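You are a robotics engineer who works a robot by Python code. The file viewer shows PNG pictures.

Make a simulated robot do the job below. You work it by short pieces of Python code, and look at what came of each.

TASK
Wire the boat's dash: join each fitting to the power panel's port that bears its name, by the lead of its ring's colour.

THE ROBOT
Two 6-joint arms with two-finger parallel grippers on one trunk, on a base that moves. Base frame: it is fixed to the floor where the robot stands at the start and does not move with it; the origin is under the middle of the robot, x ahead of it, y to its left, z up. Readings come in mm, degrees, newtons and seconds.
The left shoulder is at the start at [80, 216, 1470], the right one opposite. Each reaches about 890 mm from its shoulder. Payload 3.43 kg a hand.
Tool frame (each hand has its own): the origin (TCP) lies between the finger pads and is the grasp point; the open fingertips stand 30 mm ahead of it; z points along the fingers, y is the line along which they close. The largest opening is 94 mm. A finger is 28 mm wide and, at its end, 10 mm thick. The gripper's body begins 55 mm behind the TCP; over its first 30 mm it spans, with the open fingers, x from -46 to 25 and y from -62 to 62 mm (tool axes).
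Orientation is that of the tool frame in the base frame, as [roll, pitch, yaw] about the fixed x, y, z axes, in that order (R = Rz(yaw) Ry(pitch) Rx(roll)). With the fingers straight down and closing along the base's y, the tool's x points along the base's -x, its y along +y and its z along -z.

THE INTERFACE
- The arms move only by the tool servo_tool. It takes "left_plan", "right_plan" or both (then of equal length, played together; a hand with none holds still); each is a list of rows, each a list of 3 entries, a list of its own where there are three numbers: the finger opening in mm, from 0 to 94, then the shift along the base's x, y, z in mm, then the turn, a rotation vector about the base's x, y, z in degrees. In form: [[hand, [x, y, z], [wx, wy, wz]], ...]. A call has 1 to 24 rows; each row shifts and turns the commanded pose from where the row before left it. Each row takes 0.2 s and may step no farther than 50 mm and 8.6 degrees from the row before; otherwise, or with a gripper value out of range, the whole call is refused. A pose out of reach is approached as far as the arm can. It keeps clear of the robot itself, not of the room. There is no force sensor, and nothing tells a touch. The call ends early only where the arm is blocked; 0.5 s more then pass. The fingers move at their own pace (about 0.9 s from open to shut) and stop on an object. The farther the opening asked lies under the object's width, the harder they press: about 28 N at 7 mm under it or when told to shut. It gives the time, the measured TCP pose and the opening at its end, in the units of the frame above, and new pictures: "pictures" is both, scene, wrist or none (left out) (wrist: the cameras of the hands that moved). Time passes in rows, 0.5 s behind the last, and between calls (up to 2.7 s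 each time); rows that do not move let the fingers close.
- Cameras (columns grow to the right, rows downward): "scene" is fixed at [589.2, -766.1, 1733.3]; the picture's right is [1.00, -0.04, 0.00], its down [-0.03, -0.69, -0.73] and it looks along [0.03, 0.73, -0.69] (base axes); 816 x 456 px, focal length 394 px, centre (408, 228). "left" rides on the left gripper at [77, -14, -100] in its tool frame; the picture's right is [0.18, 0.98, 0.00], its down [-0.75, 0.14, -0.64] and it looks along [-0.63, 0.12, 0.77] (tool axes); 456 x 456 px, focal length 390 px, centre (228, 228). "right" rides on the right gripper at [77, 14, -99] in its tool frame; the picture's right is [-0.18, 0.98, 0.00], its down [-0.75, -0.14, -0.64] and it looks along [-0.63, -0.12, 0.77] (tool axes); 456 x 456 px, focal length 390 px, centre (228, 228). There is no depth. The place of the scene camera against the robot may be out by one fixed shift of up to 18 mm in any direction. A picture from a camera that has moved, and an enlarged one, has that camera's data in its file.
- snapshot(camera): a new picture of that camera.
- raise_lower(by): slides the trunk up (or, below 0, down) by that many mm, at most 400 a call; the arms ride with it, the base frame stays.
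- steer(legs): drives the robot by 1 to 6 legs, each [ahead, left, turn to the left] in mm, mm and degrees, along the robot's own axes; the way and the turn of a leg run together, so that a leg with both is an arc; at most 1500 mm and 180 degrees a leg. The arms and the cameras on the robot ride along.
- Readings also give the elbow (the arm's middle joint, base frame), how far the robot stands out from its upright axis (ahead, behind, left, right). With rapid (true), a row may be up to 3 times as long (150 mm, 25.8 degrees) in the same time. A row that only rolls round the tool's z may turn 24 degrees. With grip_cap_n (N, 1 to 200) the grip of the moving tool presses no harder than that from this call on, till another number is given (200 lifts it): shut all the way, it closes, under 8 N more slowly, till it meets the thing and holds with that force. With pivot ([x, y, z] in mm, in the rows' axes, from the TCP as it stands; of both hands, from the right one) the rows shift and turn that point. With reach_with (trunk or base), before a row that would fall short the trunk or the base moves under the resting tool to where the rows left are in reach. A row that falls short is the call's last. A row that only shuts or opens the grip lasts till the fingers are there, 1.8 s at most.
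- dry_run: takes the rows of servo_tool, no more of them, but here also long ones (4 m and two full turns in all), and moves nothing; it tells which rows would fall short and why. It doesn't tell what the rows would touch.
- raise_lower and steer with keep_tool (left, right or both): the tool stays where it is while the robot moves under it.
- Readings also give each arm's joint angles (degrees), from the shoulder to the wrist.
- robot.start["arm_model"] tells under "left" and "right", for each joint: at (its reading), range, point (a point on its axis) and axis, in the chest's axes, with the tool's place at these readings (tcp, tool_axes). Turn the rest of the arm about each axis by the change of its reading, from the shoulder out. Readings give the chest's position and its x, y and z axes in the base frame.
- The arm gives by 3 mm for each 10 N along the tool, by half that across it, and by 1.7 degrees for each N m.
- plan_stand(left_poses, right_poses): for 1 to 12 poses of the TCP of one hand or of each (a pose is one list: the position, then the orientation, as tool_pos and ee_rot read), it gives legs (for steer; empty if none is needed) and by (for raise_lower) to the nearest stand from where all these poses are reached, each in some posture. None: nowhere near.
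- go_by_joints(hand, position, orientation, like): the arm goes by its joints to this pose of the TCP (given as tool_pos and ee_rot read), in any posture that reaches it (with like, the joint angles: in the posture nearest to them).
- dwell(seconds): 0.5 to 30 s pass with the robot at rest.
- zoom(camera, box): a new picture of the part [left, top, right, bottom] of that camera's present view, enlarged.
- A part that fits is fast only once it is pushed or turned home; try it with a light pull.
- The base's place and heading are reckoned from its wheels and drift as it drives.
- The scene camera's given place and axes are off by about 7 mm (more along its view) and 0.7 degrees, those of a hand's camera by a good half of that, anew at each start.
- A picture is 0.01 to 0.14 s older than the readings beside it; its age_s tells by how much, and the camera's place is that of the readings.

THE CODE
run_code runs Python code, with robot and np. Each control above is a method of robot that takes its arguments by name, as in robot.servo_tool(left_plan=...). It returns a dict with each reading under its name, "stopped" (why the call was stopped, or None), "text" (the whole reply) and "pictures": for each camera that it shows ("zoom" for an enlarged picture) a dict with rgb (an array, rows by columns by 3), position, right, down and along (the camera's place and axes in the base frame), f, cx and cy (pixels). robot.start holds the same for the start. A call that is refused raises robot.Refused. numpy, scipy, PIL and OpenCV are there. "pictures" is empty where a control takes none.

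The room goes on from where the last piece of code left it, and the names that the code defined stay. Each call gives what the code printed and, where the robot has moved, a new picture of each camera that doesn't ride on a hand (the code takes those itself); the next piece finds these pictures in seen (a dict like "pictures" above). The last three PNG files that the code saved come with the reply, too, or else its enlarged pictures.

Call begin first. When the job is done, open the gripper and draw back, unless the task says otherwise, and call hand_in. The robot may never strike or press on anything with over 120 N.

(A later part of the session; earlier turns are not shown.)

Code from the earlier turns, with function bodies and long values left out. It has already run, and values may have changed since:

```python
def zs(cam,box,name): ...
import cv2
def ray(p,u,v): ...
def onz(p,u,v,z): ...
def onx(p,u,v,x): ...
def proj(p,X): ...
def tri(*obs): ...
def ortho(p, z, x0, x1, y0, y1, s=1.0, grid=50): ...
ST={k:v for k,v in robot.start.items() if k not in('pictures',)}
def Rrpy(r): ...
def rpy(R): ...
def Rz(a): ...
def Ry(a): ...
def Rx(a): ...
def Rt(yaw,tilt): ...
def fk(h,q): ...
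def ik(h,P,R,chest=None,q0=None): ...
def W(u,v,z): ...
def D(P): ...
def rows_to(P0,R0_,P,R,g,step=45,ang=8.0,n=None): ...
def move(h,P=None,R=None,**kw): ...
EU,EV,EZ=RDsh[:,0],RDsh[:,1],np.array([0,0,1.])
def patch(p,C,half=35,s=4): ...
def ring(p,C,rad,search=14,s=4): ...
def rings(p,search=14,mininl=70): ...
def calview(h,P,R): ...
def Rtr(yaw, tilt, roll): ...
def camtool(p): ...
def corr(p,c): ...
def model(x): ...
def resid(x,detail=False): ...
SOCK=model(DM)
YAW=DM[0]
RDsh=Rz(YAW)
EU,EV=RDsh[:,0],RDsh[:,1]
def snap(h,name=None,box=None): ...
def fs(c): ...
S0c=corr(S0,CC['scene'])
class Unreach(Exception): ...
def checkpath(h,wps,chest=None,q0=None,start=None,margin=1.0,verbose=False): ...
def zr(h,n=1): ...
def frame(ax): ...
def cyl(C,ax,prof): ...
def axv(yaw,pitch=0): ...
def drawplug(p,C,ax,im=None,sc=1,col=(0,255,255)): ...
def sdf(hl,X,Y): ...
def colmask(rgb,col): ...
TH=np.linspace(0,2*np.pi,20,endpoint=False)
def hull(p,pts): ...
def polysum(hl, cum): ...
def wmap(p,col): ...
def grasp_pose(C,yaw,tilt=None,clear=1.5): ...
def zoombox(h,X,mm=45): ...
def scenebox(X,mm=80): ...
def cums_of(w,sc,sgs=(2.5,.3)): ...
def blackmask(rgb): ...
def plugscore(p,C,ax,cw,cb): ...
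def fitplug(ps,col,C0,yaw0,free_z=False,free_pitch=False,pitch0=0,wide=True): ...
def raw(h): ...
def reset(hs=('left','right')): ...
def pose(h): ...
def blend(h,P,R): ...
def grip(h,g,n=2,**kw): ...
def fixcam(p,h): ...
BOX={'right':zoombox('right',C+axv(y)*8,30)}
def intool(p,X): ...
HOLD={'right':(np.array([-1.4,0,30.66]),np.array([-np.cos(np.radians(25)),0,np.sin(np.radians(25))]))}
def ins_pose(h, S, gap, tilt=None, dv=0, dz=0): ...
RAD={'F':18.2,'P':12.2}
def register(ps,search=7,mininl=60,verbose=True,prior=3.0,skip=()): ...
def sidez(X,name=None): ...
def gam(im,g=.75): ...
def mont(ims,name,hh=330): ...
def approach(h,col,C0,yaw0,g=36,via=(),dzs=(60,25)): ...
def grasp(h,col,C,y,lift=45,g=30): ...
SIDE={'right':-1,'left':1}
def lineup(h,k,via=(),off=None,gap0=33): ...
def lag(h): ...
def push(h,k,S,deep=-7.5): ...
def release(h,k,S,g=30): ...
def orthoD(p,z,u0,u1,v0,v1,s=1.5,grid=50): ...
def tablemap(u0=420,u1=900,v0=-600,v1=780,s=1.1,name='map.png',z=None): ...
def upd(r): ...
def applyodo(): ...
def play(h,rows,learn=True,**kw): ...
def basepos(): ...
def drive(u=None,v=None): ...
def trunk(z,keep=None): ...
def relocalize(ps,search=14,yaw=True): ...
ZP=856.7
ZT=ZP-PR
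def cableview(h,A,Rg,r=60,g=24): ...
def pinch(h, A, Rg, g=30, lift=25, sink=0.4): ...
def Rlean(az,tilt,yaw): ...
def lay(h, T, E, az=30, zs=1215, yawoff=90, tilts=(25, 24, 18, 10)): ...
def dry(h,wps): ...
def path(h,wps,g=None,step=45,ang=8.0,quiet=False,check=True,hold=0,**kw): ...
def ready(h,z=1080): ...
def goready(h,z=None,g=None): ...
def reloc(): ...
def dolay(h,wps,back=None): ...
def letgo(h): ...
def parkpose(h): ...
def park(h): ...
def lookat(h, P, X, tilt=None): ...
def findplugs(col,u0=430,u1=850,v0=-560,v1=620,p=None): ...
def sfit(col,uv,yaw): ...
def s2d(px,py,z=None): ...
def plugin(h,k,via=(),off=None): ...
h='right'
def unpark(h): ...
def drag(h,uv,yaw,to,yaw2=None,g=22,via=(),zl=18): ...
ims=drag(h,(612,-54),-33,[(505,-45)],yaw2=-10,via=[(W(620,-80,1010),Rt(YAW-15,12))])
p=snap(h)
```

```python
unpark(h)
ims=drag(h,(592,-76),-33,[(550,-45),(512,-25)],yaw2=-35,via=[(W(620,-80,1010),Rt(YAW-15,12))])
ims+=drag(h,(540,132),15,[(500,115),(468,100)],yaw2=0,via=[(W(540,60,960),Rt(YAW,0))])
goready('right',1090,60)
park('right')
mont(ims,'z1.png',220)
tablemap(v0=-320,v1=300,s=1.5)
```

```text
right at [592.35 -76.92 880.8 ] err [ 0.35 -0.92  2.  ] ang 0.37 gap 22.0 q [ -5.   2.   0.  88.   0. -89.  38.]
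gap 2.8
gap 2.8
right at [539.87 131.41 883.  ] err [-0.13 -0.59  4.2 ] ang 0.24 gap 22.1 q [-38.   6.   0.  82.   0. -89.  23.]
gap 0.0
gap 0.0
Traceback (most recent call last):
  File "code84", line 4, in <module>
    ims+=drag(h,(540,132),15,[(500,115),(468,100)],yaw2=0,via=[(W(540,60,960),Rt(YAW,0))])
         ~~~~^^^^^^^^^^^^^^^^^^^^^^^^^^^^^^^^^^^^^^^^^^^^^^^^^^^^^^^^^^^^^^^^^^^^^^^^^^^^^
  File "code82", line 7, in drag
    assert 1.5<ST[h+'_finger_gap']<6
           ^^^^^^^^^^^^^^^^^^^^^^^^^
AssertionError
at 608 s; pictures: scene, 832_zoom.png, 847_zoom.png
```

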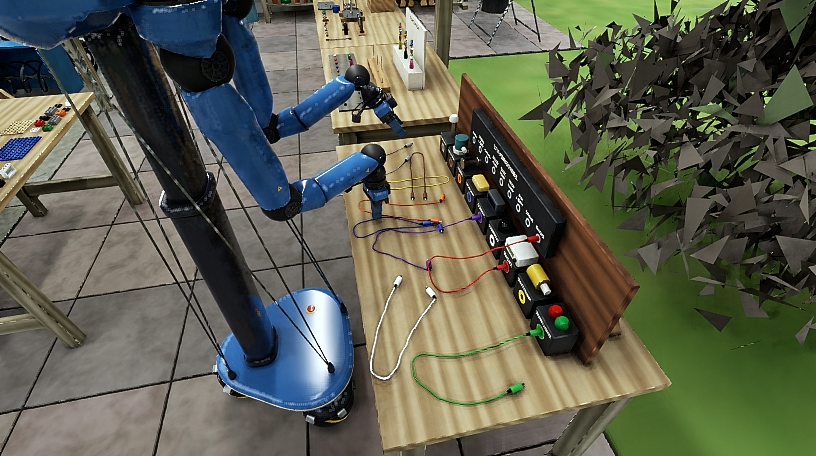

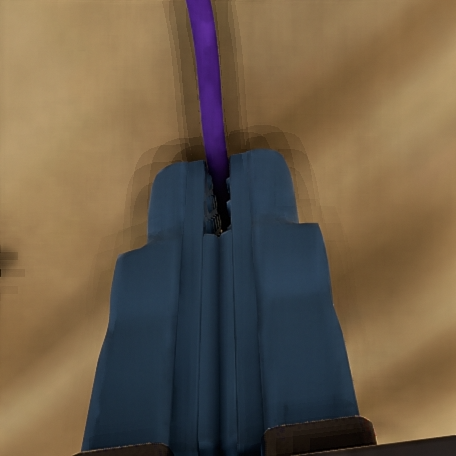

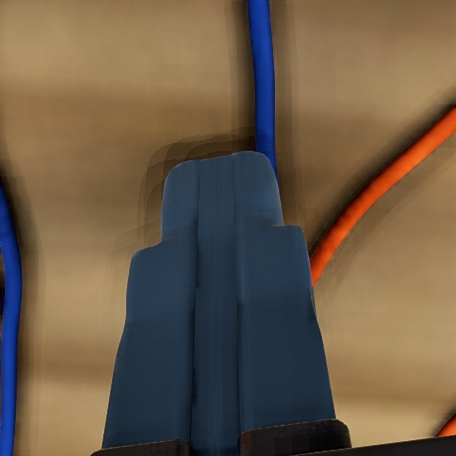

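```python
P,R=pose(h);move(h,P+[0,0,50],R,g=40,hold=1,quiet=True)
im=cableview(h,W(540,132,ZT+2),R,g=22)
goready('right',1090,60)
park('right')
mont(im,'z1.png',300)
tablemap(v0=-320,v1=300,s=1.5)
```

```text
at 614 s; pictures: scene, z1.png, map.png
```

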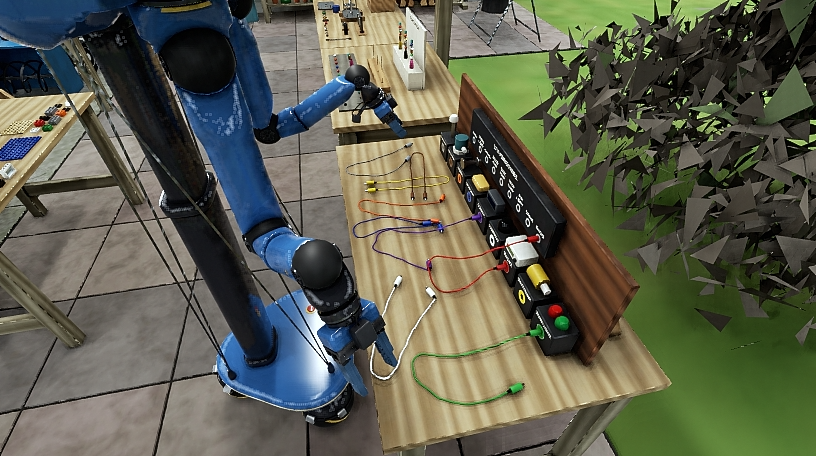

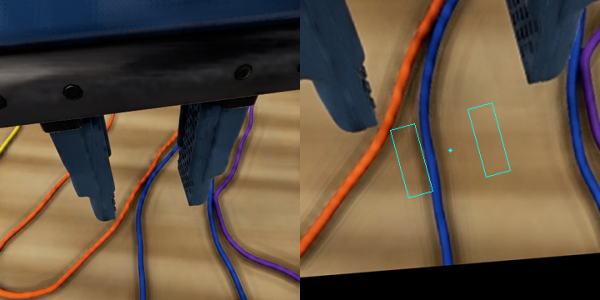

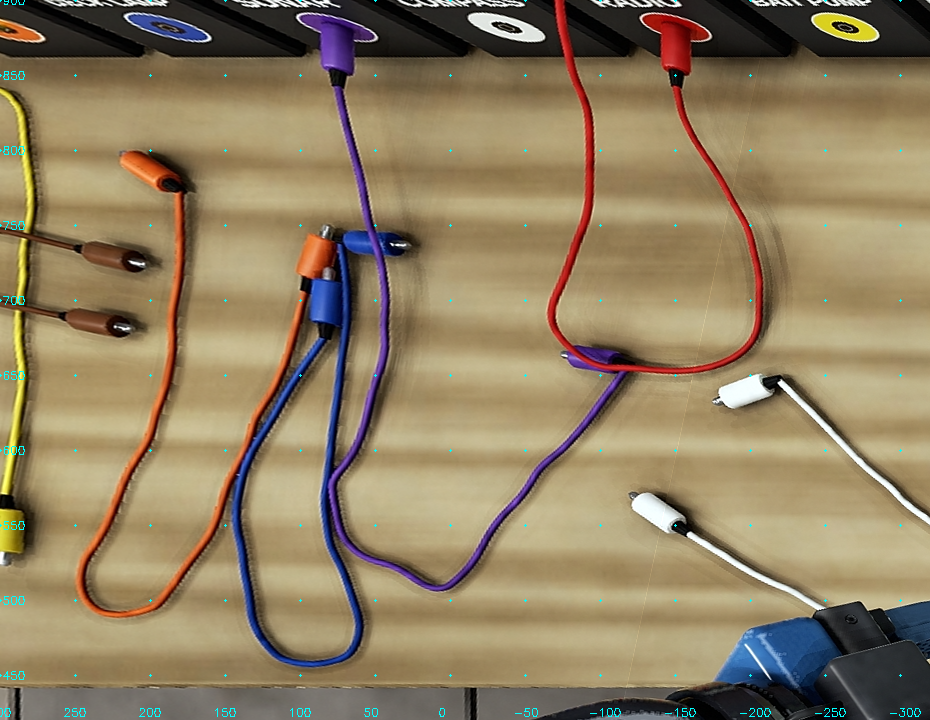

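```python
unpark(h)
move(h,W(590,-110,990),Rt(YAW-5,14),g=94,quiet=True,hold=1)
pA=snap(h)
move(h,W(640,-230,1010),Rt(YAW+50,14),g=94,quiet=True,hold=1)
pB=snap(h)
park(h)
pS=snap('scene',box=[400,225,560,315])
def cable3d(ps,col,ur,vr,zr,st=3):
    U,V,Z=np.meshgrid(np.arange(*ur,st),np.arange(*vr,st),np.arange(*zr,st),indexing='ij')
    X=np.stack([U,V,Z],-1).reshape(-1,3).astype(float);Xw=X@RDsh.T;ok=np.ones(len(X),bool)
    for p in ps:
        m=cv2.dilate(colmask(p['rgb'],col).astype(np.uint8),np.ones((3,3)));uv=proj(p,Xw).astype(int);H,Wd=m.shape
        ins=(uv[:,0]>=0)&(uv[:,0]<Wd)&(uv[:,1]>=0)&(uv[:,1]<H)
        ok&=ins;ok[ins]&=m[uv[ins,1],uv[ins,0]]>0
    return X[ok]
X=cable3d([pA,pS],'red',(620,800),(-280,-60),(848,980),2)
for u in range(640,790,10):
    s=X[(X[:,0]>=u)&(X[:,0]<u+4)]
    if len(s):
        o=s[np.argsort(s[:,1])];br=np.where(np.diff(o[:,1])>8)[0]+1
        print(u,[g.mean(0)[1:].round().tolist() for g in np.split(o,br)])
mont([pA['rgb'][::-1,::-1],pB['rgb'][::-1,::-1]],'z1.png',400)
print(sfit('purple',(662,-100),85)[:2])
```

```text
640 [[-178.0, 911.0]]
650 [[-152.0, 867.0]]
660 [[-188.0, 854.0], [-157.0, 954.0], [-105.0, 881.0]]
670 [[-200.0, 853.0], [-157.0, 951.0], [-102.0, 890.0]]
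680 [[-207.0, 855.0], [-158.0, 948.0], [-109.0, 899.0]]
690 [[-210.0, 857.0], [-158.0, 944.0], [-117.0, 903.0]]
700 [[-212.0, 860.0], [-160.0, 941.0], [-126.0, 907.0]]
710 [[-213.0, 862.0], [-160.0, 939.0], [-137.0, 915.0]]
720 [[-213.0, 864.0], [-149.0, 924.0]]
730 [[-212.0, 868.0], [-155.0, 926.0]]
740 [[-211.0, 870.0], [-160.0, 931.0]]
750 [[-208.0, 873.0], [-161.0, 931.0]]
760 [[-203.0, 875.0]]
770 [[-200.0, 879.0]]
780 [[-195.0, 882.0]]
scene fit [ 659.44 -100.57  856.7 ] yaw 81.2 [0.19]
(array([666.9 ,  14.76, 856.7 ]), np.float64(91.0895084270999))
at 624 s; pictures: scene, z1.png
```

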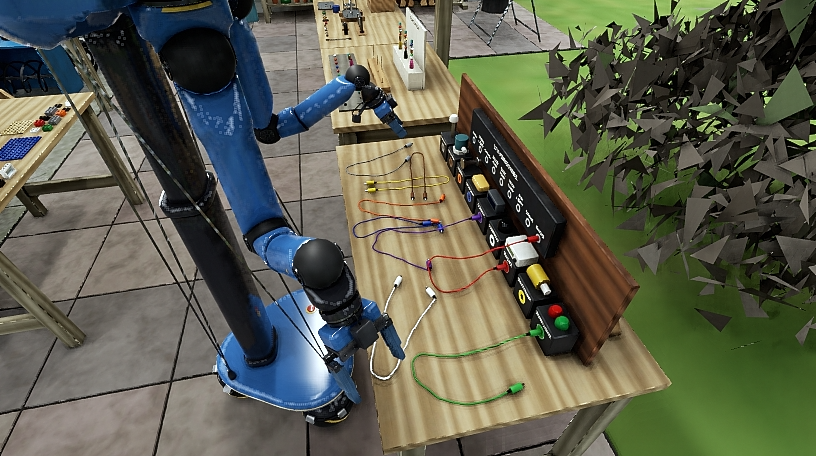

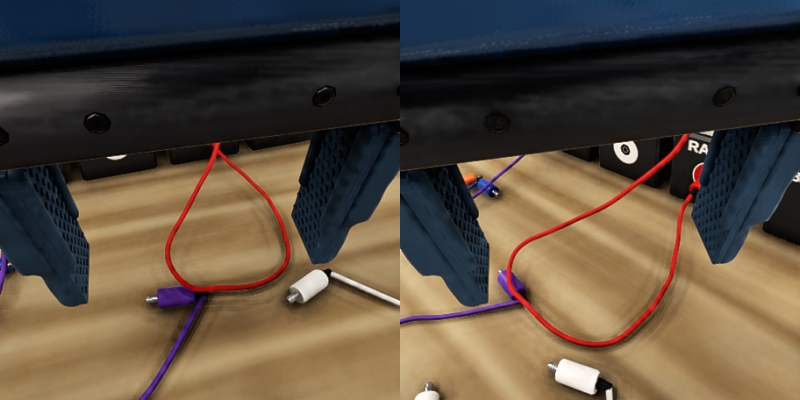

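```python
unpark('right');goready('left',1090,60)
drive(170,-100);reloc();trunk(1440)
h='right'
Rv=Rt(YAW,8)
path(h,[(W(700,-120,1010),Rt(YAW,20)),(W(708,-70,960),Rv)],g=0,quiet=True)
move(h,W(708,-70,888),Rv,step=15,quiet=True)
move(h,W(712,-200,888),Rv,step=15,quiet=True)
i1=snap('scene',box=[380,215,580,345])['rgb']
move(h,W(725,-310,888),Rv,step=15,quiet=True)
X=W(680,-150,860);P=W(600,10,1000)
move('left',P,lookat('left',P,X,tilt=15),g=94,hold=1,quiet=True)
mont([i1,snap('left')['rgb'][::-1,::-1]],'z1.png',400)
```

```text
base at [ 169.89  -98.09 1488.  ]
reloc ['F3', 'P3', 'F4', 'P4', 'F5', 'P6', 'F7', 'F8', 'F9'] [-2.86  0.98  0.84] yaw -0.33 rms 0.60
trunk 1440.9999999999998
at 642 s; pictures: scene, z1.png
```

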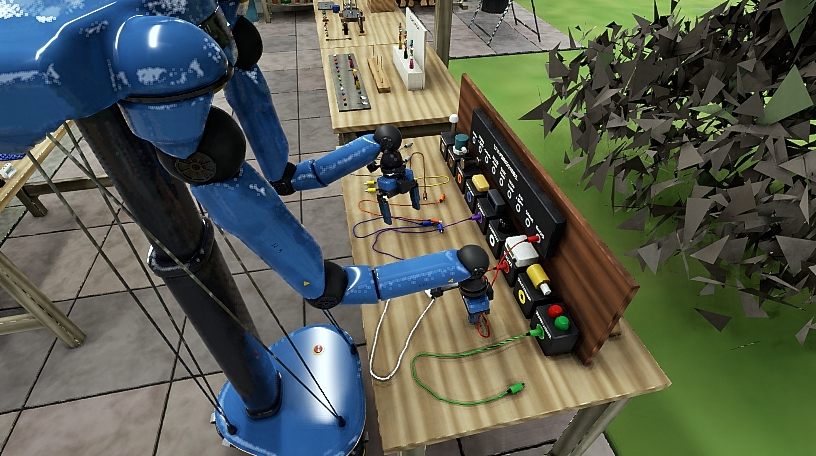

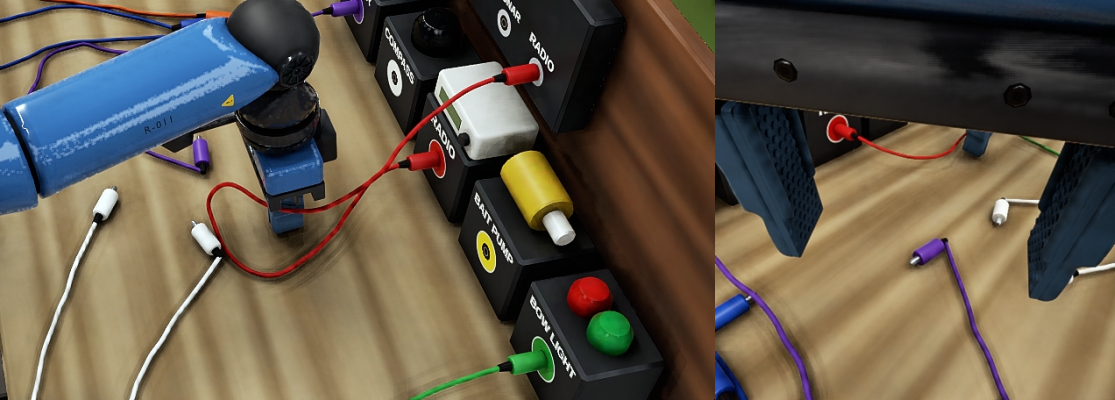

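```python
move('right',W(735,-325,888),Rv,step=10,quiet=True)
h='left'
pl=snap('left');o=fitplug([pl],'purple',W(660,-100,ZP),YAW+82);print(D(o[0]),o[1]-YAW,o[3])
C,y,ims=approach(h,'purple',o[0],o[1],via=[(W(630,-40,1000),Rt(YAW+10,20))])
mont(ims,'z1.png',260)
```

```text
[ 660.24 -104.37  856.7 ] 78.92333962903379 [0.7]
fit 60 [ 660.73 -101.94  856.7 ] yaw 81.3 [0.85] | free z [ 660.7  -102.22  857.02] [0.84]
fit 25 [ 660.39 -102.28  856.7 ] yaw 82.0 [0.81] | free z [ 660.44 -101.27  855.82] [0.82]
at 648 s; pictures: scene, z1.png
```

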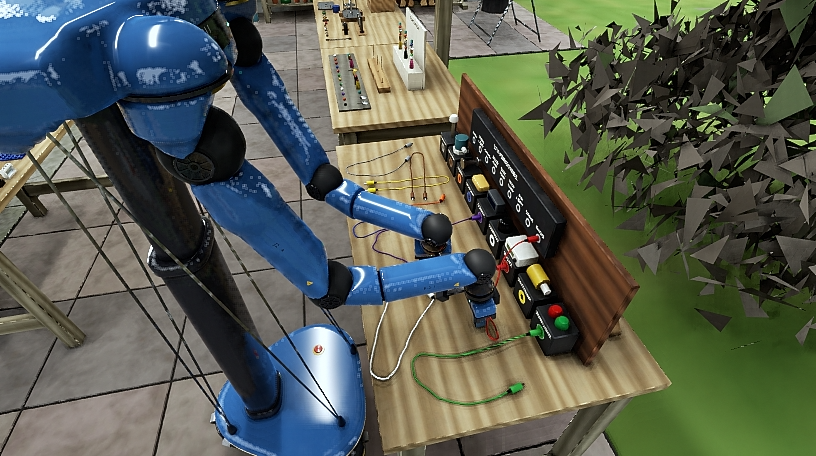

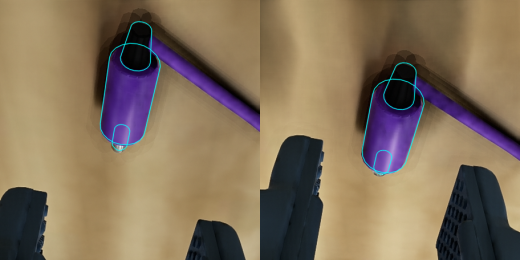

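```python
ims=grasp(h,'purple',C,y,lift=30,g=26)
move(h,W(680,-20,930),Rt(YAW+45,25),step=20,ang=6,quiet=True,hold=1)
p=snap(h,box=BOX[h]);Ct,axt=HOLD[h]
ims.append(gam(drawplug(p,p['tool'][0]+p['tool'][1]@Ct,p['tool'][1]@axt)))
print(ST['left_finger_gap'])
mont(ims,'z1.png',400)
```

```text
near fit [659.97 -99.69 854.89] yaw 82.3 [0.77] fixed z [ 659.97 -102.07  856.7 ]
gap 13.8 13.7 Ct [-1.57  0.   30.64]
13.7
at 654 s; pictures: scene, z1.png
```

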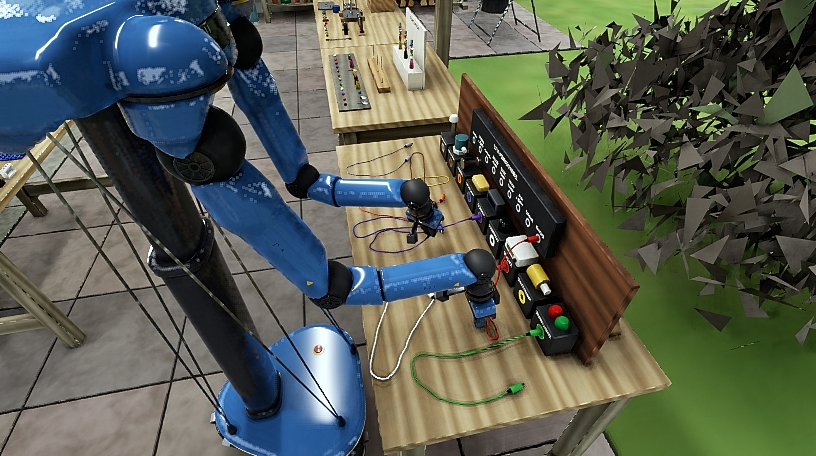

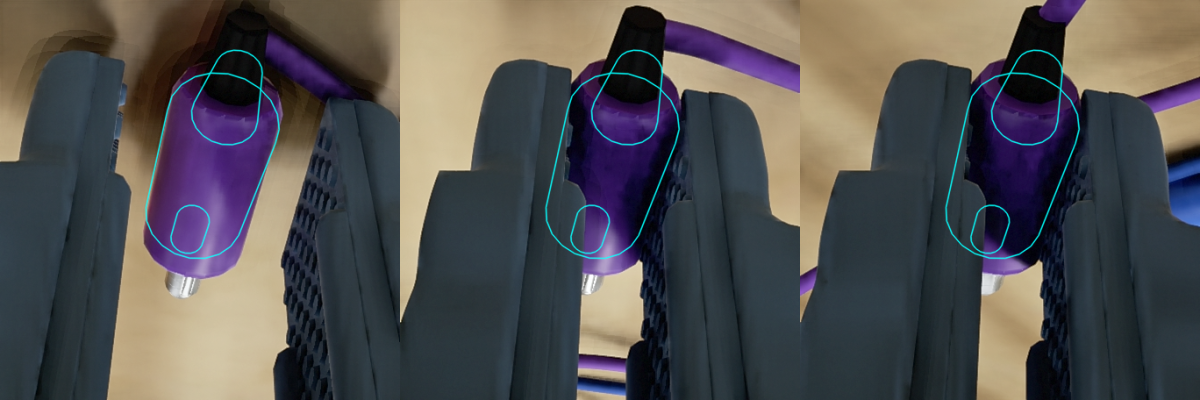

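```python
def setdown(h,uv,yaw,g=20,up=3.0):
    Pg,Rg=grasp_pose(W(uv[0],uv[1],ZP),YAW+yaw)
    move(h,Pg+[0,0,25],Rg,step=20,ang=6,quiet=True)
    move(h,Pg+[0,0,up],Rg,step=8,quiet=True,hold=1)
    grip(h,g,1);grip(h,g,2)
    return Pg,Rg
Pg,Rg=setdown(h,(715,-40),5)
p=snap(h,box=BOX[h]);o=fitplug([p],'purple',W(715,-40,ZP),YAW+5);print(D(o[0]),o[1]-YAW,o[3])
o2=fitplug([p],'purple',o[0],o[1],True,True);print(D(o2[0]),o2[1]-YAW,o2[2],o2[3])
mont([gam(drawplug(p,o[0],axv(o[1]))),snap(h)['rgb'][::-1,::-1]],'z1.png',400)
```

```text
[714.98 -41.99 856.7 ] 1.054696101779646 [0.35]
[736.16 -37.41 841.69] 3.8410068657688363 1.9108664974137581 [0.6]
at 658 s; pictures: scene, z1.png
```

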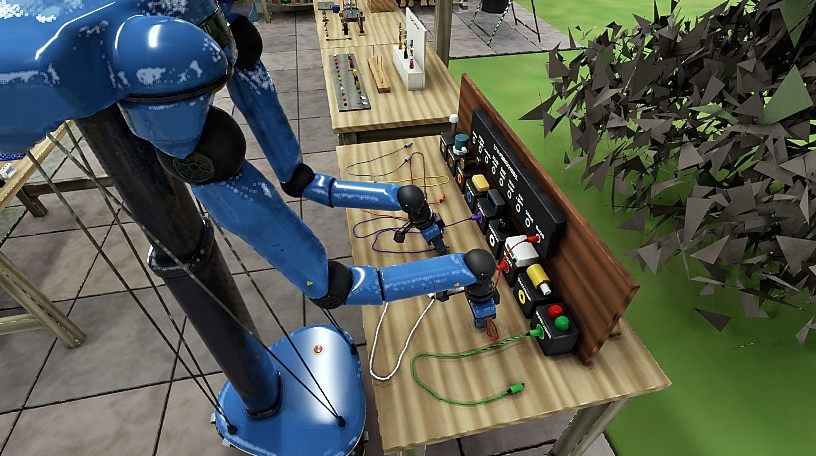

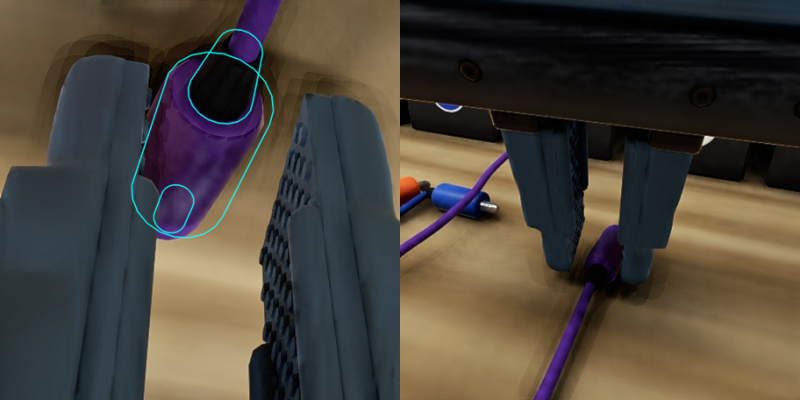

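```python
def inhand(h):
    p=snap(h,box=BOX[h]);Ct,axt=HOLD[h]
    return gam(drawplug(p,p['tool'][0]+p['tool'][1]@Ct,p['tool'][1]@axt))
move(h,Pg-[0,0,0.6],Rg,step=3,quiet=True,learn=False,hold=1)
i0=inhand(h)
grip(h,0,1);print(grip(h,0,1))
i1=inhand(h)
move(h,Pg+[0,0,40],Rg,step=15,quiet=True,hold=1)
mont([i0,i1,inhand(h)],'z1.png',456)
```

```text
13.5
at 661 s; pictures: scene, z1.png
```

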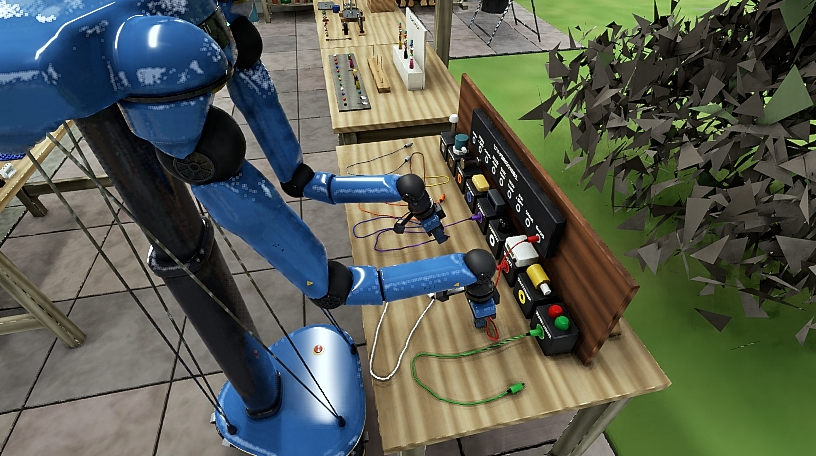

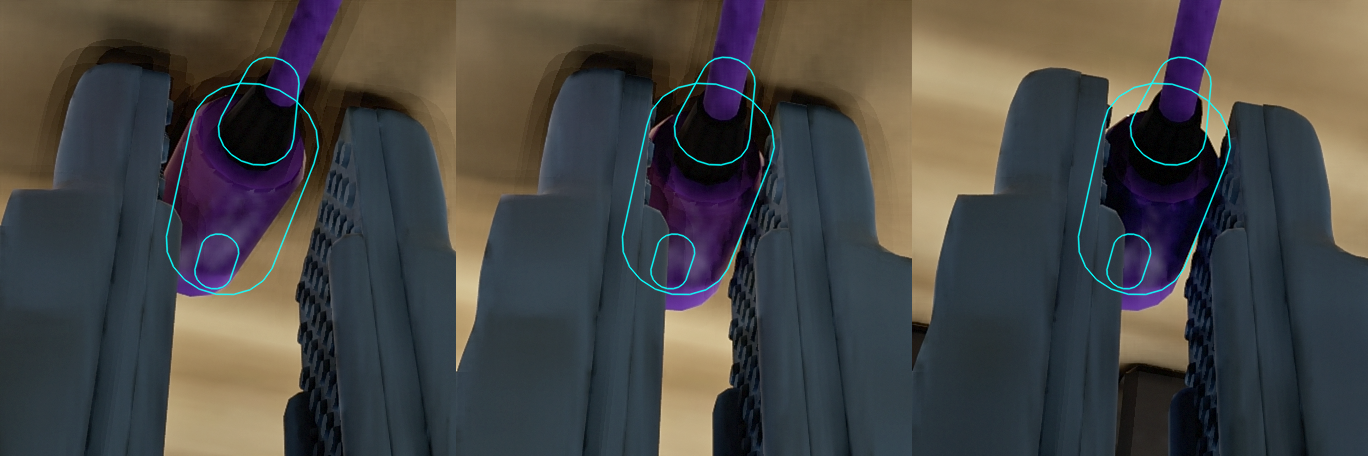

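```python
move(h,Pg,Rg,step=10,quiet=True,hold=1)
grip(h,18,1)
move(h,Pg+axv(YAW+5)*5.5-[0,0,0.3],Rg,step=6,quiet=True,learn=False)
i0=inhand(h)
grip(h,0,1);print(grip(h,0,1))
move(h,Pg+[0,0,40],Rg,step=15,quiet=True,hold=1)
Pt,R_=pose(h);Ct,axt=HOLD[h];Cw=Pt+R_@Ct
uv=proj(S0c,Cw);sp=snap('scene',box=[uv[0]-68,uv[1]-38,uv[0]+68,uv[1]+38]);im=drawplug(sp,Cw,R_@axt)[150:300,330:490]
mont([i0,inhand(h),im],'z1.png',456)
```

```text
13.7
at 666 s; pictures: scene, z1.png
```

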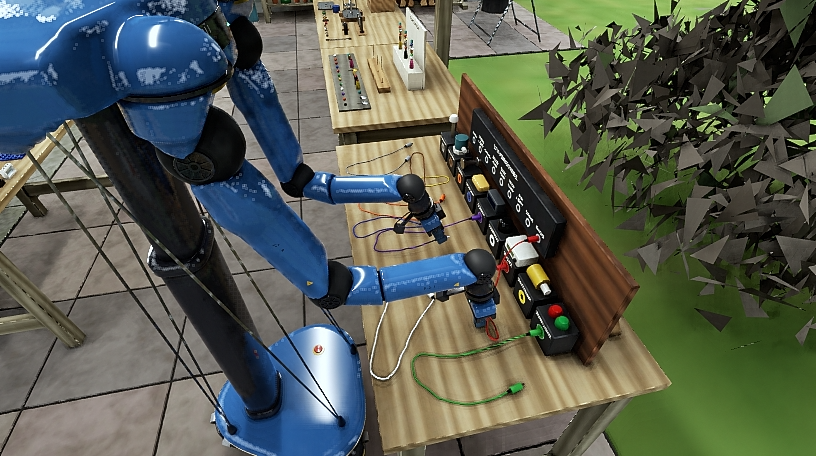

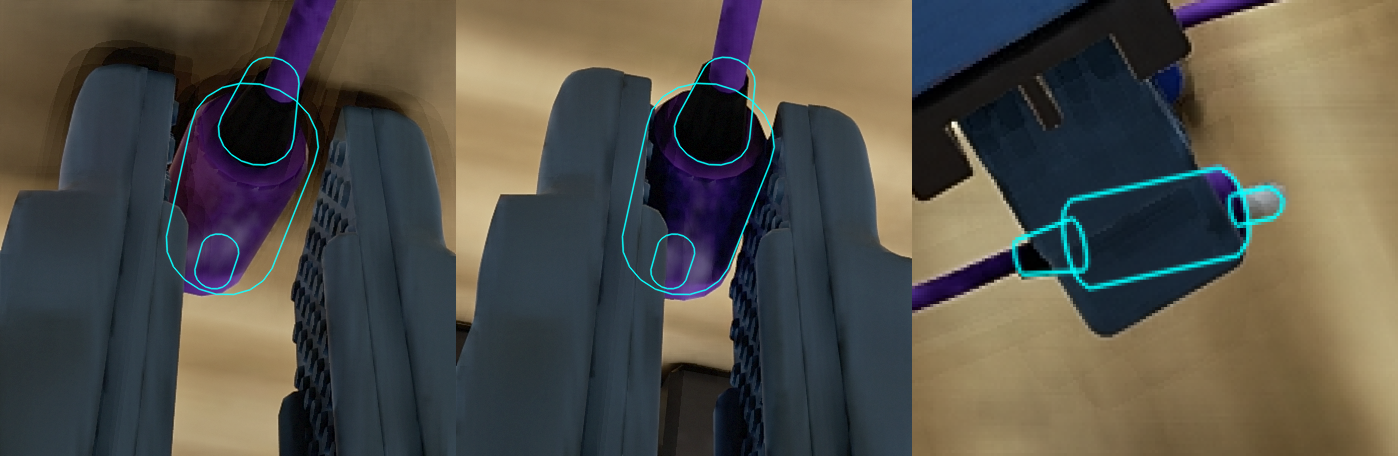

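```python
Ct,axt=HOLD['left'];HOLD['left']=(Ct+axt*0.7+np.array([-0.42,0,-0.91])*0.4,axt)
move('left',W(700,95,990),Rt(YAW,25),step=20,quiet=True)
h='right'
move(h,W(700,-240,900),Rv,step=15,quiet=True)
move(h,W(640,-140,930),Rv,step=15,quiet=True)
move(h,W(600,-200,1030),Rt(YAW,15),step=25,quiet=True,g=60)
park(h)
tablemap(v0=-520,v1=200,s=1.4)
```

```text
at 678 s; pictures: scene, map.png
```

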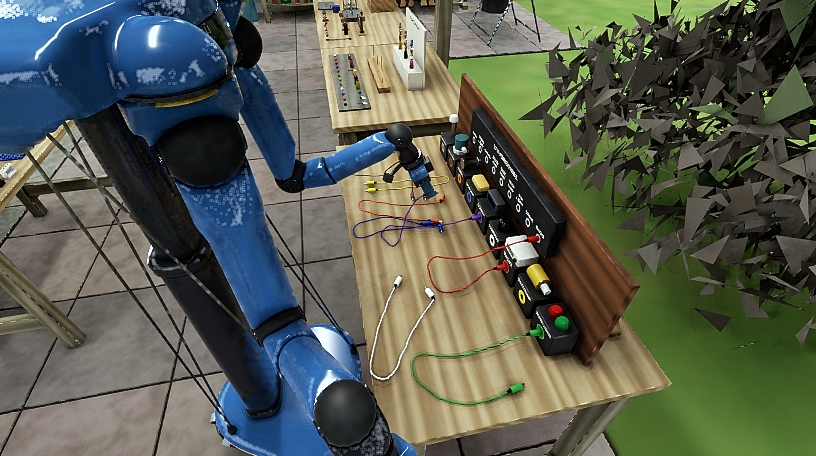

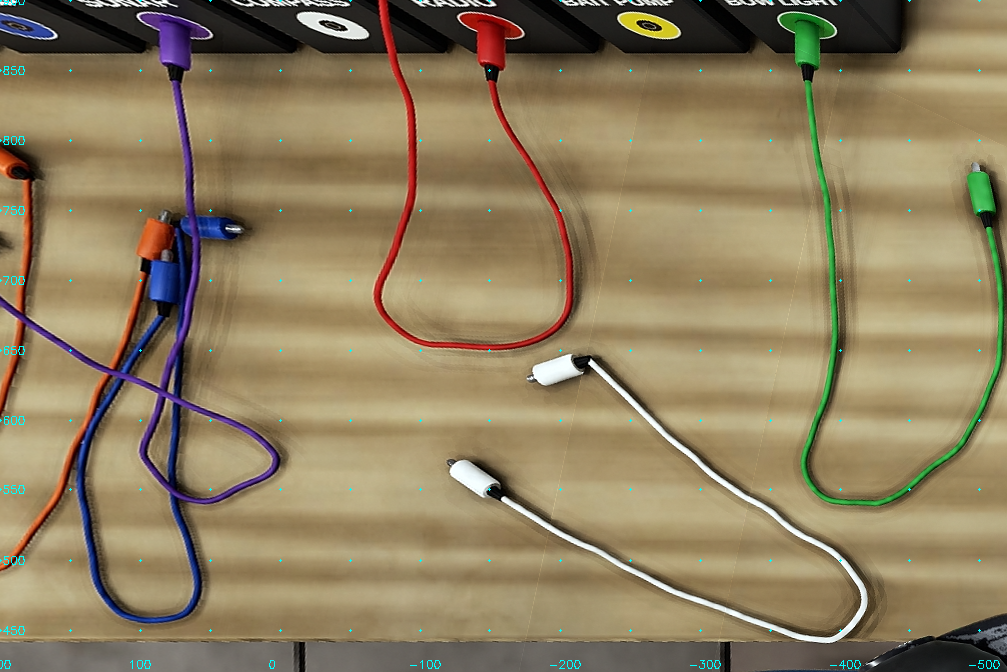

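```python
C0,y0,im0=sfit('white',(636,-198),110)
unpark(h)
C,y,ims=approach(h,'white',C0,y0,g=30,via=[(W(640,-260,1000),Rt(YAW+50,25))])
mont([im0]+ims,'z1.png',300)
```

```text
scene fit [ 635.16 -201.39  856.7 ] yaw 107.6 [0.86]
fit 60 [ 635.52 -204.14  856.7 ] yaw 109.7 [0.86] | free z [ 635.79 -205.37  858.27] [0.85]
fit 25 [ 635.73 -203.55  856.7 ] yaw 109.3 [0.82] | free z [ 635.95 -204.45  857.52] [0.8]
at 685 s; pictures: scene, z1.png
```

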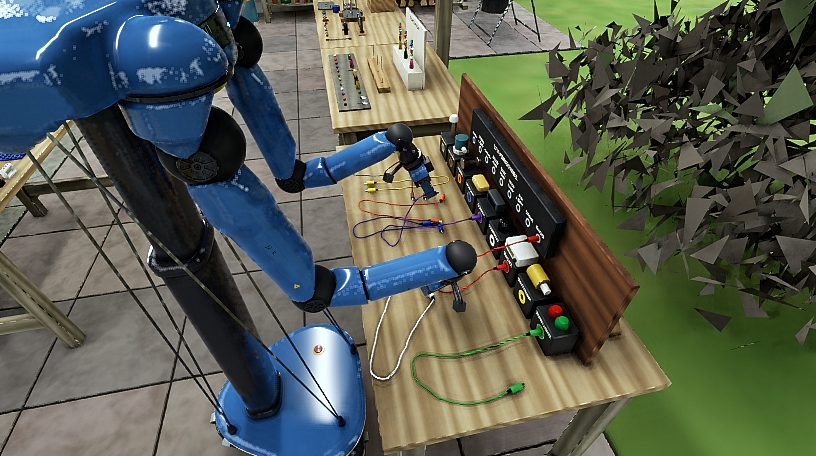

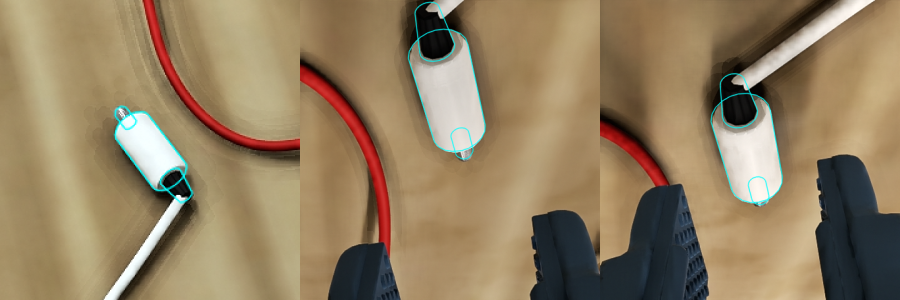

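```python
ims=grasp(h,'white',C,y,lift=55,g=25);mont(ims,'z1.png',260)
assert 12<ST[h+'_finger_gap']<15
ok,S=plugin(h,'F6',via=[(W(630,-110,950),Rt(YAW+50,25)),(W(700,-85,945),Rt(YAW,25))],off=-52)
```

```text
near fit [ 636.15 -202.59  856.09] yaw 109.4 [0.79] fixed z [ 636.34 -203.36  856.7 ]
gap 13.6 13.6 Ct [-1.57  0.   30.64]
reg [('F6', 90, np.float64(18.06))] -> [ 1.28  0.54 -0.19] res [-0.  -0.  -0.1]
reg [('F7', 77, np.float64(18.01))] -> [ 1.18 -0.34  1.38] res [ 0.  -0.  -0.2]
lag at 0, deep, pull, rest [ 4.2  6.2 -2.4 -0.5] side [ 1.15 -1.96] gap 13.6
pushed F6 True
at 705 s; pictures: scene, z1.png, z2.png
```

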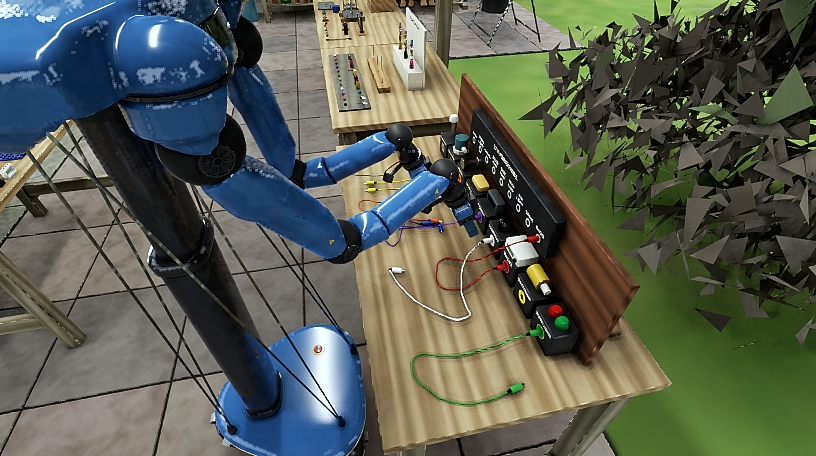

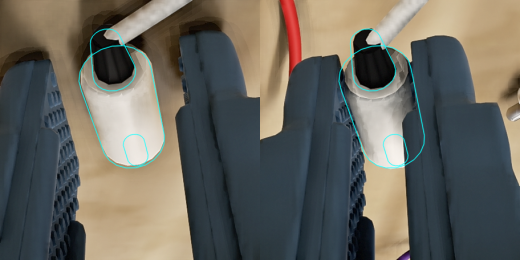

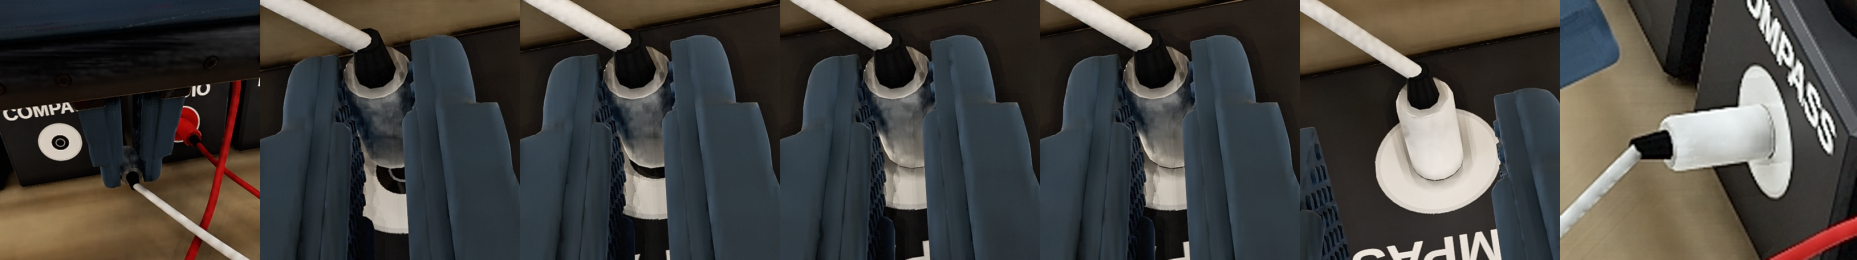

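```python
move(h,W(700,-200,1060),Rt(YAW,32),quiet=True)
park('right')
h='left'
t,ims=lineup(h,'P8',via=[(W(760,-40,1060),Rt(YAW,25))])
S=SOCK['P8']+t
move(h,*ins_pose(h,S,13),hold=1,learn=False,step=10,quiet=True)
mont([i[::-1,::-1] for i in ims]+[inhand(h),sidez(SOCK['P8'])],'z1.png',380)
```

```text
reg [('P6', 90, np.float64(12.11)), ('P8', 90, np.float64(12.05))] -> [ 1.08 -0.43 -0.78] res [ 0.2 -0.7  0.7 -0.2  0.7 -0.2]
reg [('P6', 72, np.float64(12.07)), ('P7', 75, np.float64(12.03)), ('P9', 68, np.float64(11.95))] -> [ 1.95  1.74 -2.03] res [-0.2 -0.4  0.2  0.4  0.1  0.1 -0.2  0.3 -0.2]
at 714 s; pictures: scene, z1.png
```

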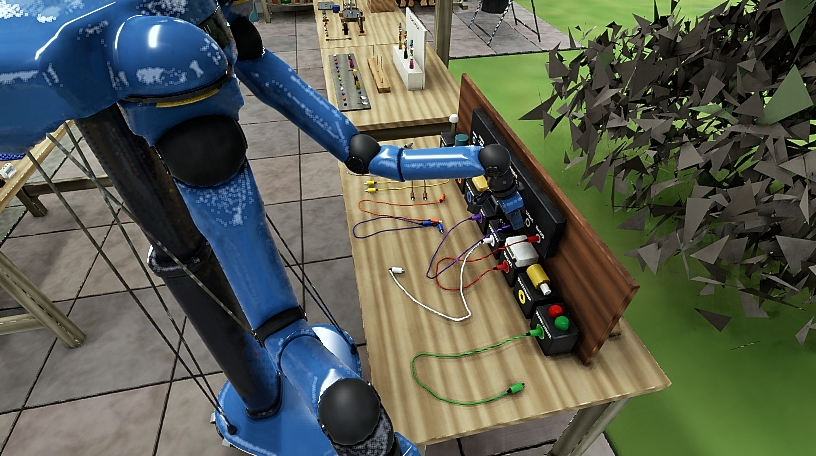

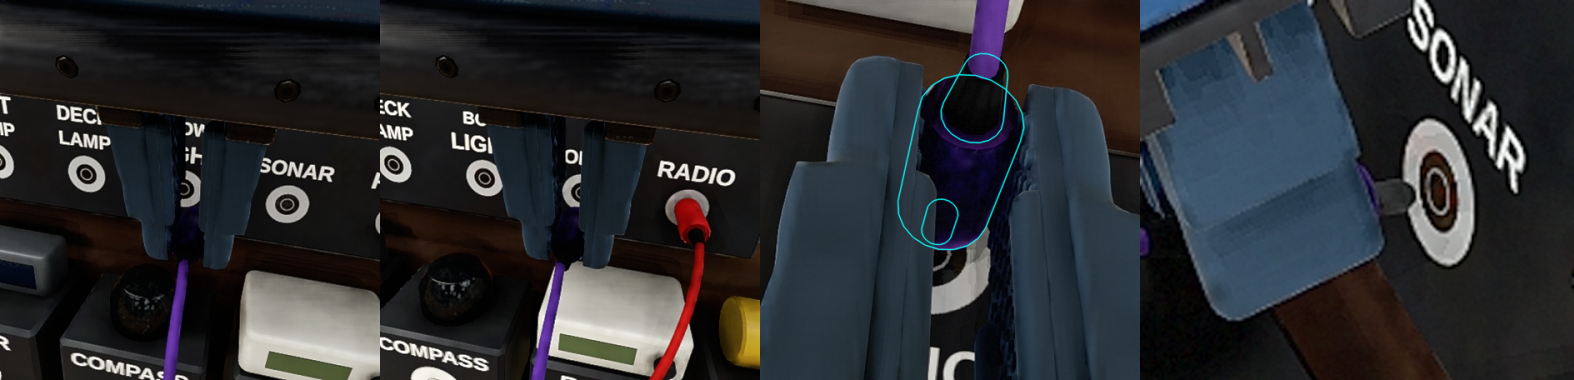

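```python
for i in range(3):
    upd(robot.dwell(seconds=0.6));t3,n=register([snap(h)]);print(D(raw(h)[0]-pose(h)[0]),ST['left_joint angles'])
print(D(t))
def drawsock(im,p,X,k):
    for r in(3.5,7.5,RAD[k[0]]):
        pts=X+r*(np.cos(TH)[:,None]*EV+np.sin(TH)[:,None]*EZ)
        cv2.polylines(im,[((proj(p,pts)-.5)*16).round().astype(np.int32)],True,(255,255,0),1,cv2.LINE_AA,4)
    return im
p=snap(h,box=BOX[h])
mont([drawsock(gam(p['rgb']),p,SOCK['P8']+t,'P8'),drawsock(gam(p['rgb']),p,SOCK['P8']+t3,'P8')],'z1.png',456)
```

```text
reg [('P7', 90, np.float64(12.05)), ('P9', 69, np.float64(11.96))] -> [ 1.57  0.23 -1.63] res [ 0.2 -0.7  0.5 -0.2  0.7 -0.2]
[ 0.61 -0.28  1.97] [-26.5, 43.2, 0.0, 59.8, -11.0, -80.4, 26.3]
reg [('P7', 90, np.float64(12.05)), ('P9', 69, np.float64(11.95))] -> [ 1.63  0.22 -1.54] res [ 0.3 -0.6  0.7 -0.3  0.7 -0.2]
[ 0.61 -0.28  1.87] [-26.5, 43.2, 0.0, 59.8, -11.0, -80.4, 26.3]
reg [('P7', 90, np.float64(12.05)), ('P9', 69, np.float64(11.95))] -> [ 1.61  0.23 -1.57] res [ 0.3 -0.7  0.6 -0.3  0.7 -0.2]
[ 0.61 -0.28  1.87] [-26.5, 43.2, 0.0, 59.8, -11.0, -80.4, 26.3]
[ 1.52  0.66 -1.4 ]
at 716 s; pictures: scene, z1.png
```

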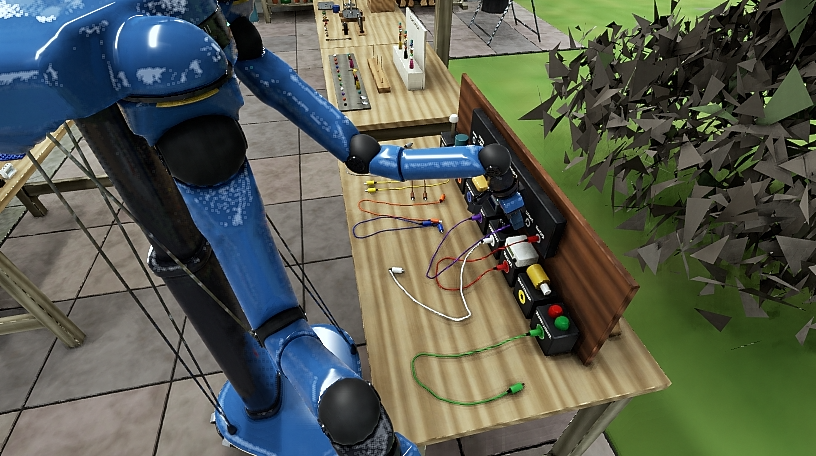

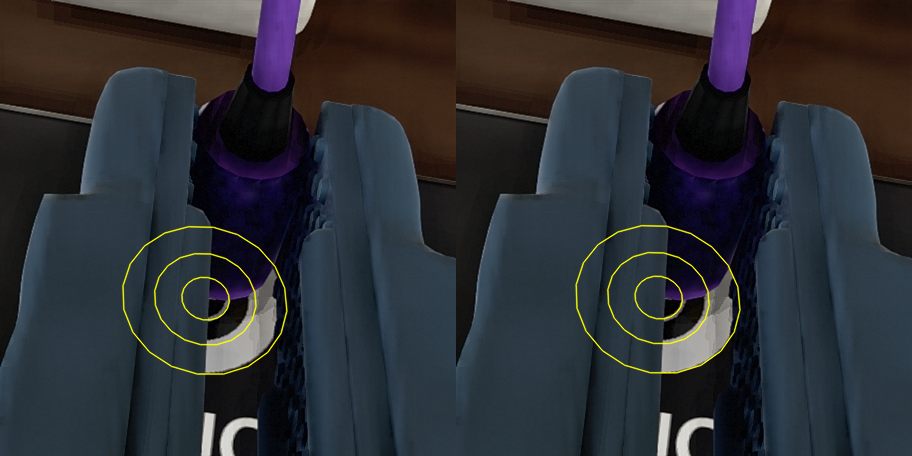

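```python
S=SOCK['P8']+t3
ok,ims=push(h,'P8',S);print(ok)
if ok: ims+=release(h,'P8',S)
mont(ims,'z1.png',260)
def lineup(h,k,via=(),off=None,gap0=33):
    P,R=ins_pose(h,SOCK[k],gap0)
    if off is None: off=SIDE[h]*(54 if k[0]=='F' else 48)
    path(h,list(via)+[(P+EV*off-EU*30+[0,0,10],R)],quiet=True,step=35)
    move(h,P+EV*off,R,quiet=True,step=20);upd(robot.dwell(seconds=1.0))
    pa=snap(h);t1,n1=register([pa])
    move(h,*ins_pose(h,SOCK[k]+t1,gap0-8),learn=False,quiet=True,step=15);upd(robot.dwell(seconds=1.0))
    pb=snap(h);t2,n2=register([pb])
    ts=[t for t,n in((t1,n1),(t2,n2)) if n]
    t=np.mean(ts,0) if ts else None
    if n1 and n2 and k[0]=='F': t=0.75*t1+0.25*t2
    if n2>1 and k[0]=='P': t=0.3*t1+0.7*t2 if n1 else t2
    return t,[pa['rgb'],pb['rgb']]
```

```text
lag at 0, deep, pull, rest [ 3.4  6.6 -2.  -0.1] side [-0.02  1.94] gap 13.6
True
at 724 s; pictures: scene, z1.png
```

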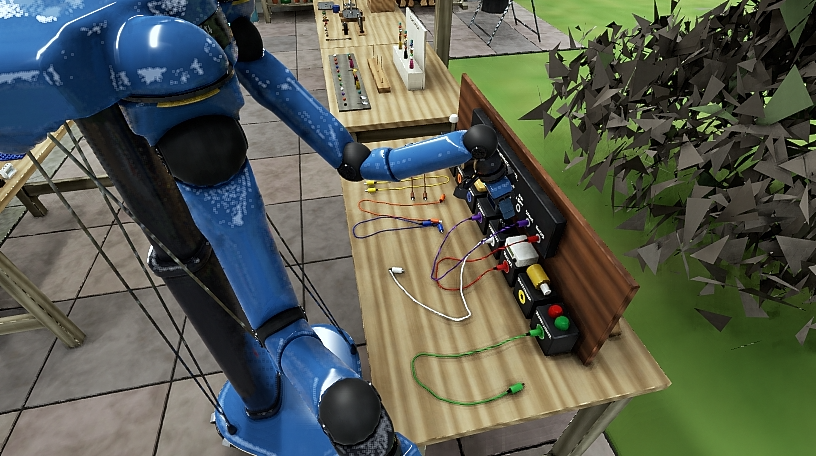

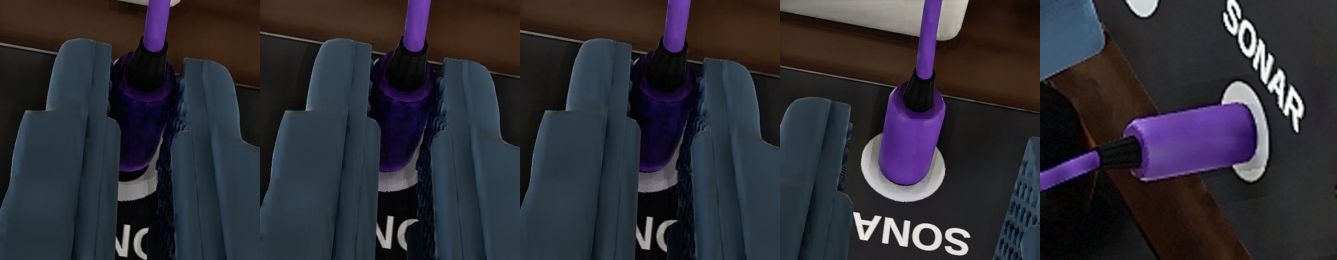

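```python
move(h,W(740,60,1110),Rt(YAW,33),quiet=True)
move(h,W(670,250,1080),Rt(YAW,35),quiet=True,g=60)
tablemap(v0=-400,v1=330,s=1.5)
snap('scene','z1.png',box=[400,200,560,325]);
```

```text
at 728 s; pictures: scene, map.png, z1.png
```

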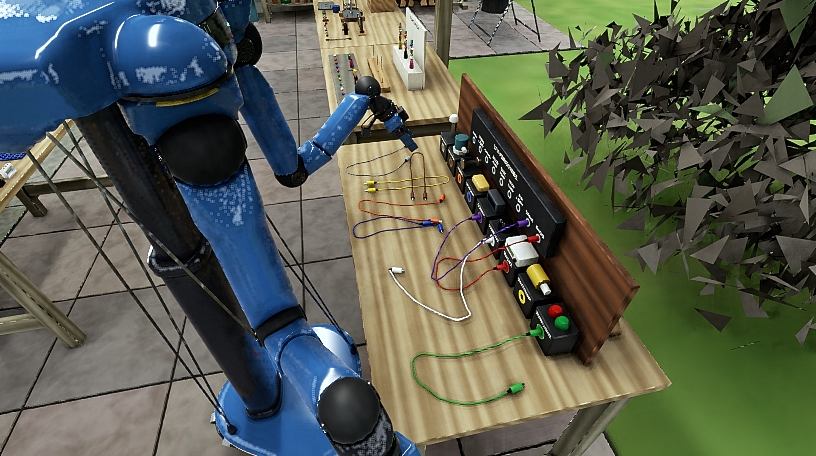

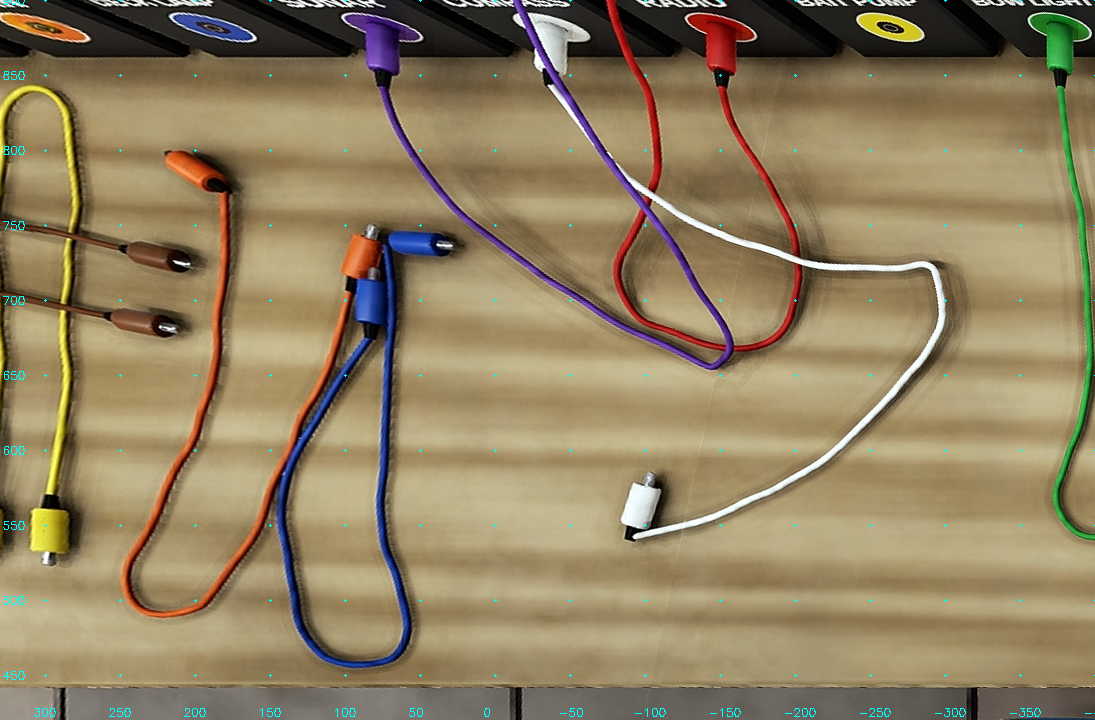

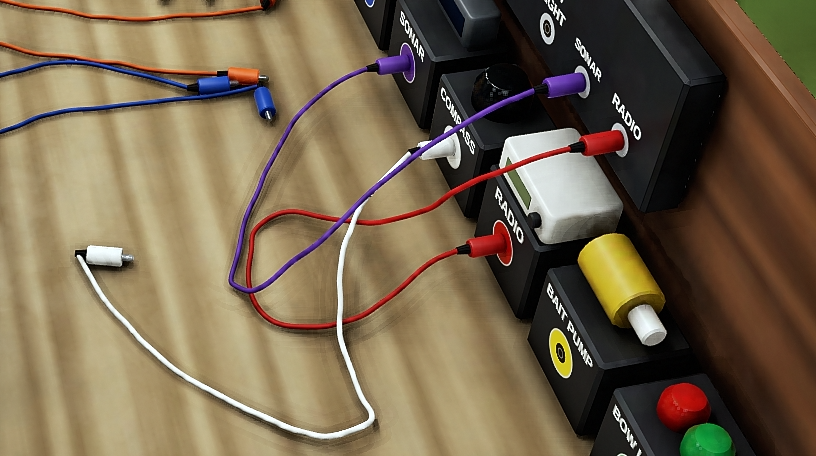

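```python
C0,y0,im0=sfit('blue',(738,47),-93)
C,y,ims=approach(h,'blue',C0,y0,g=32,via=[(W(700,130,1000),Rt(YAW-50,25))])
mont([im0]+ims,'z1.png',330)
```

```text
scene fit [736.39  47.54 856.7 ] yaw -95.9 [0.6]
fit 60 [736.82  45.52 856.7 ] yaw -94.2 [0.83] | free z [736.83  43.55 854.57] [0.85]
fit 25 [736.53  46.26 856.7 ] yaw -94.5 [0.74] | free z [736.65  41.73 853.02] [0.81]
at 732 s; pictures: scene, z1.png
```

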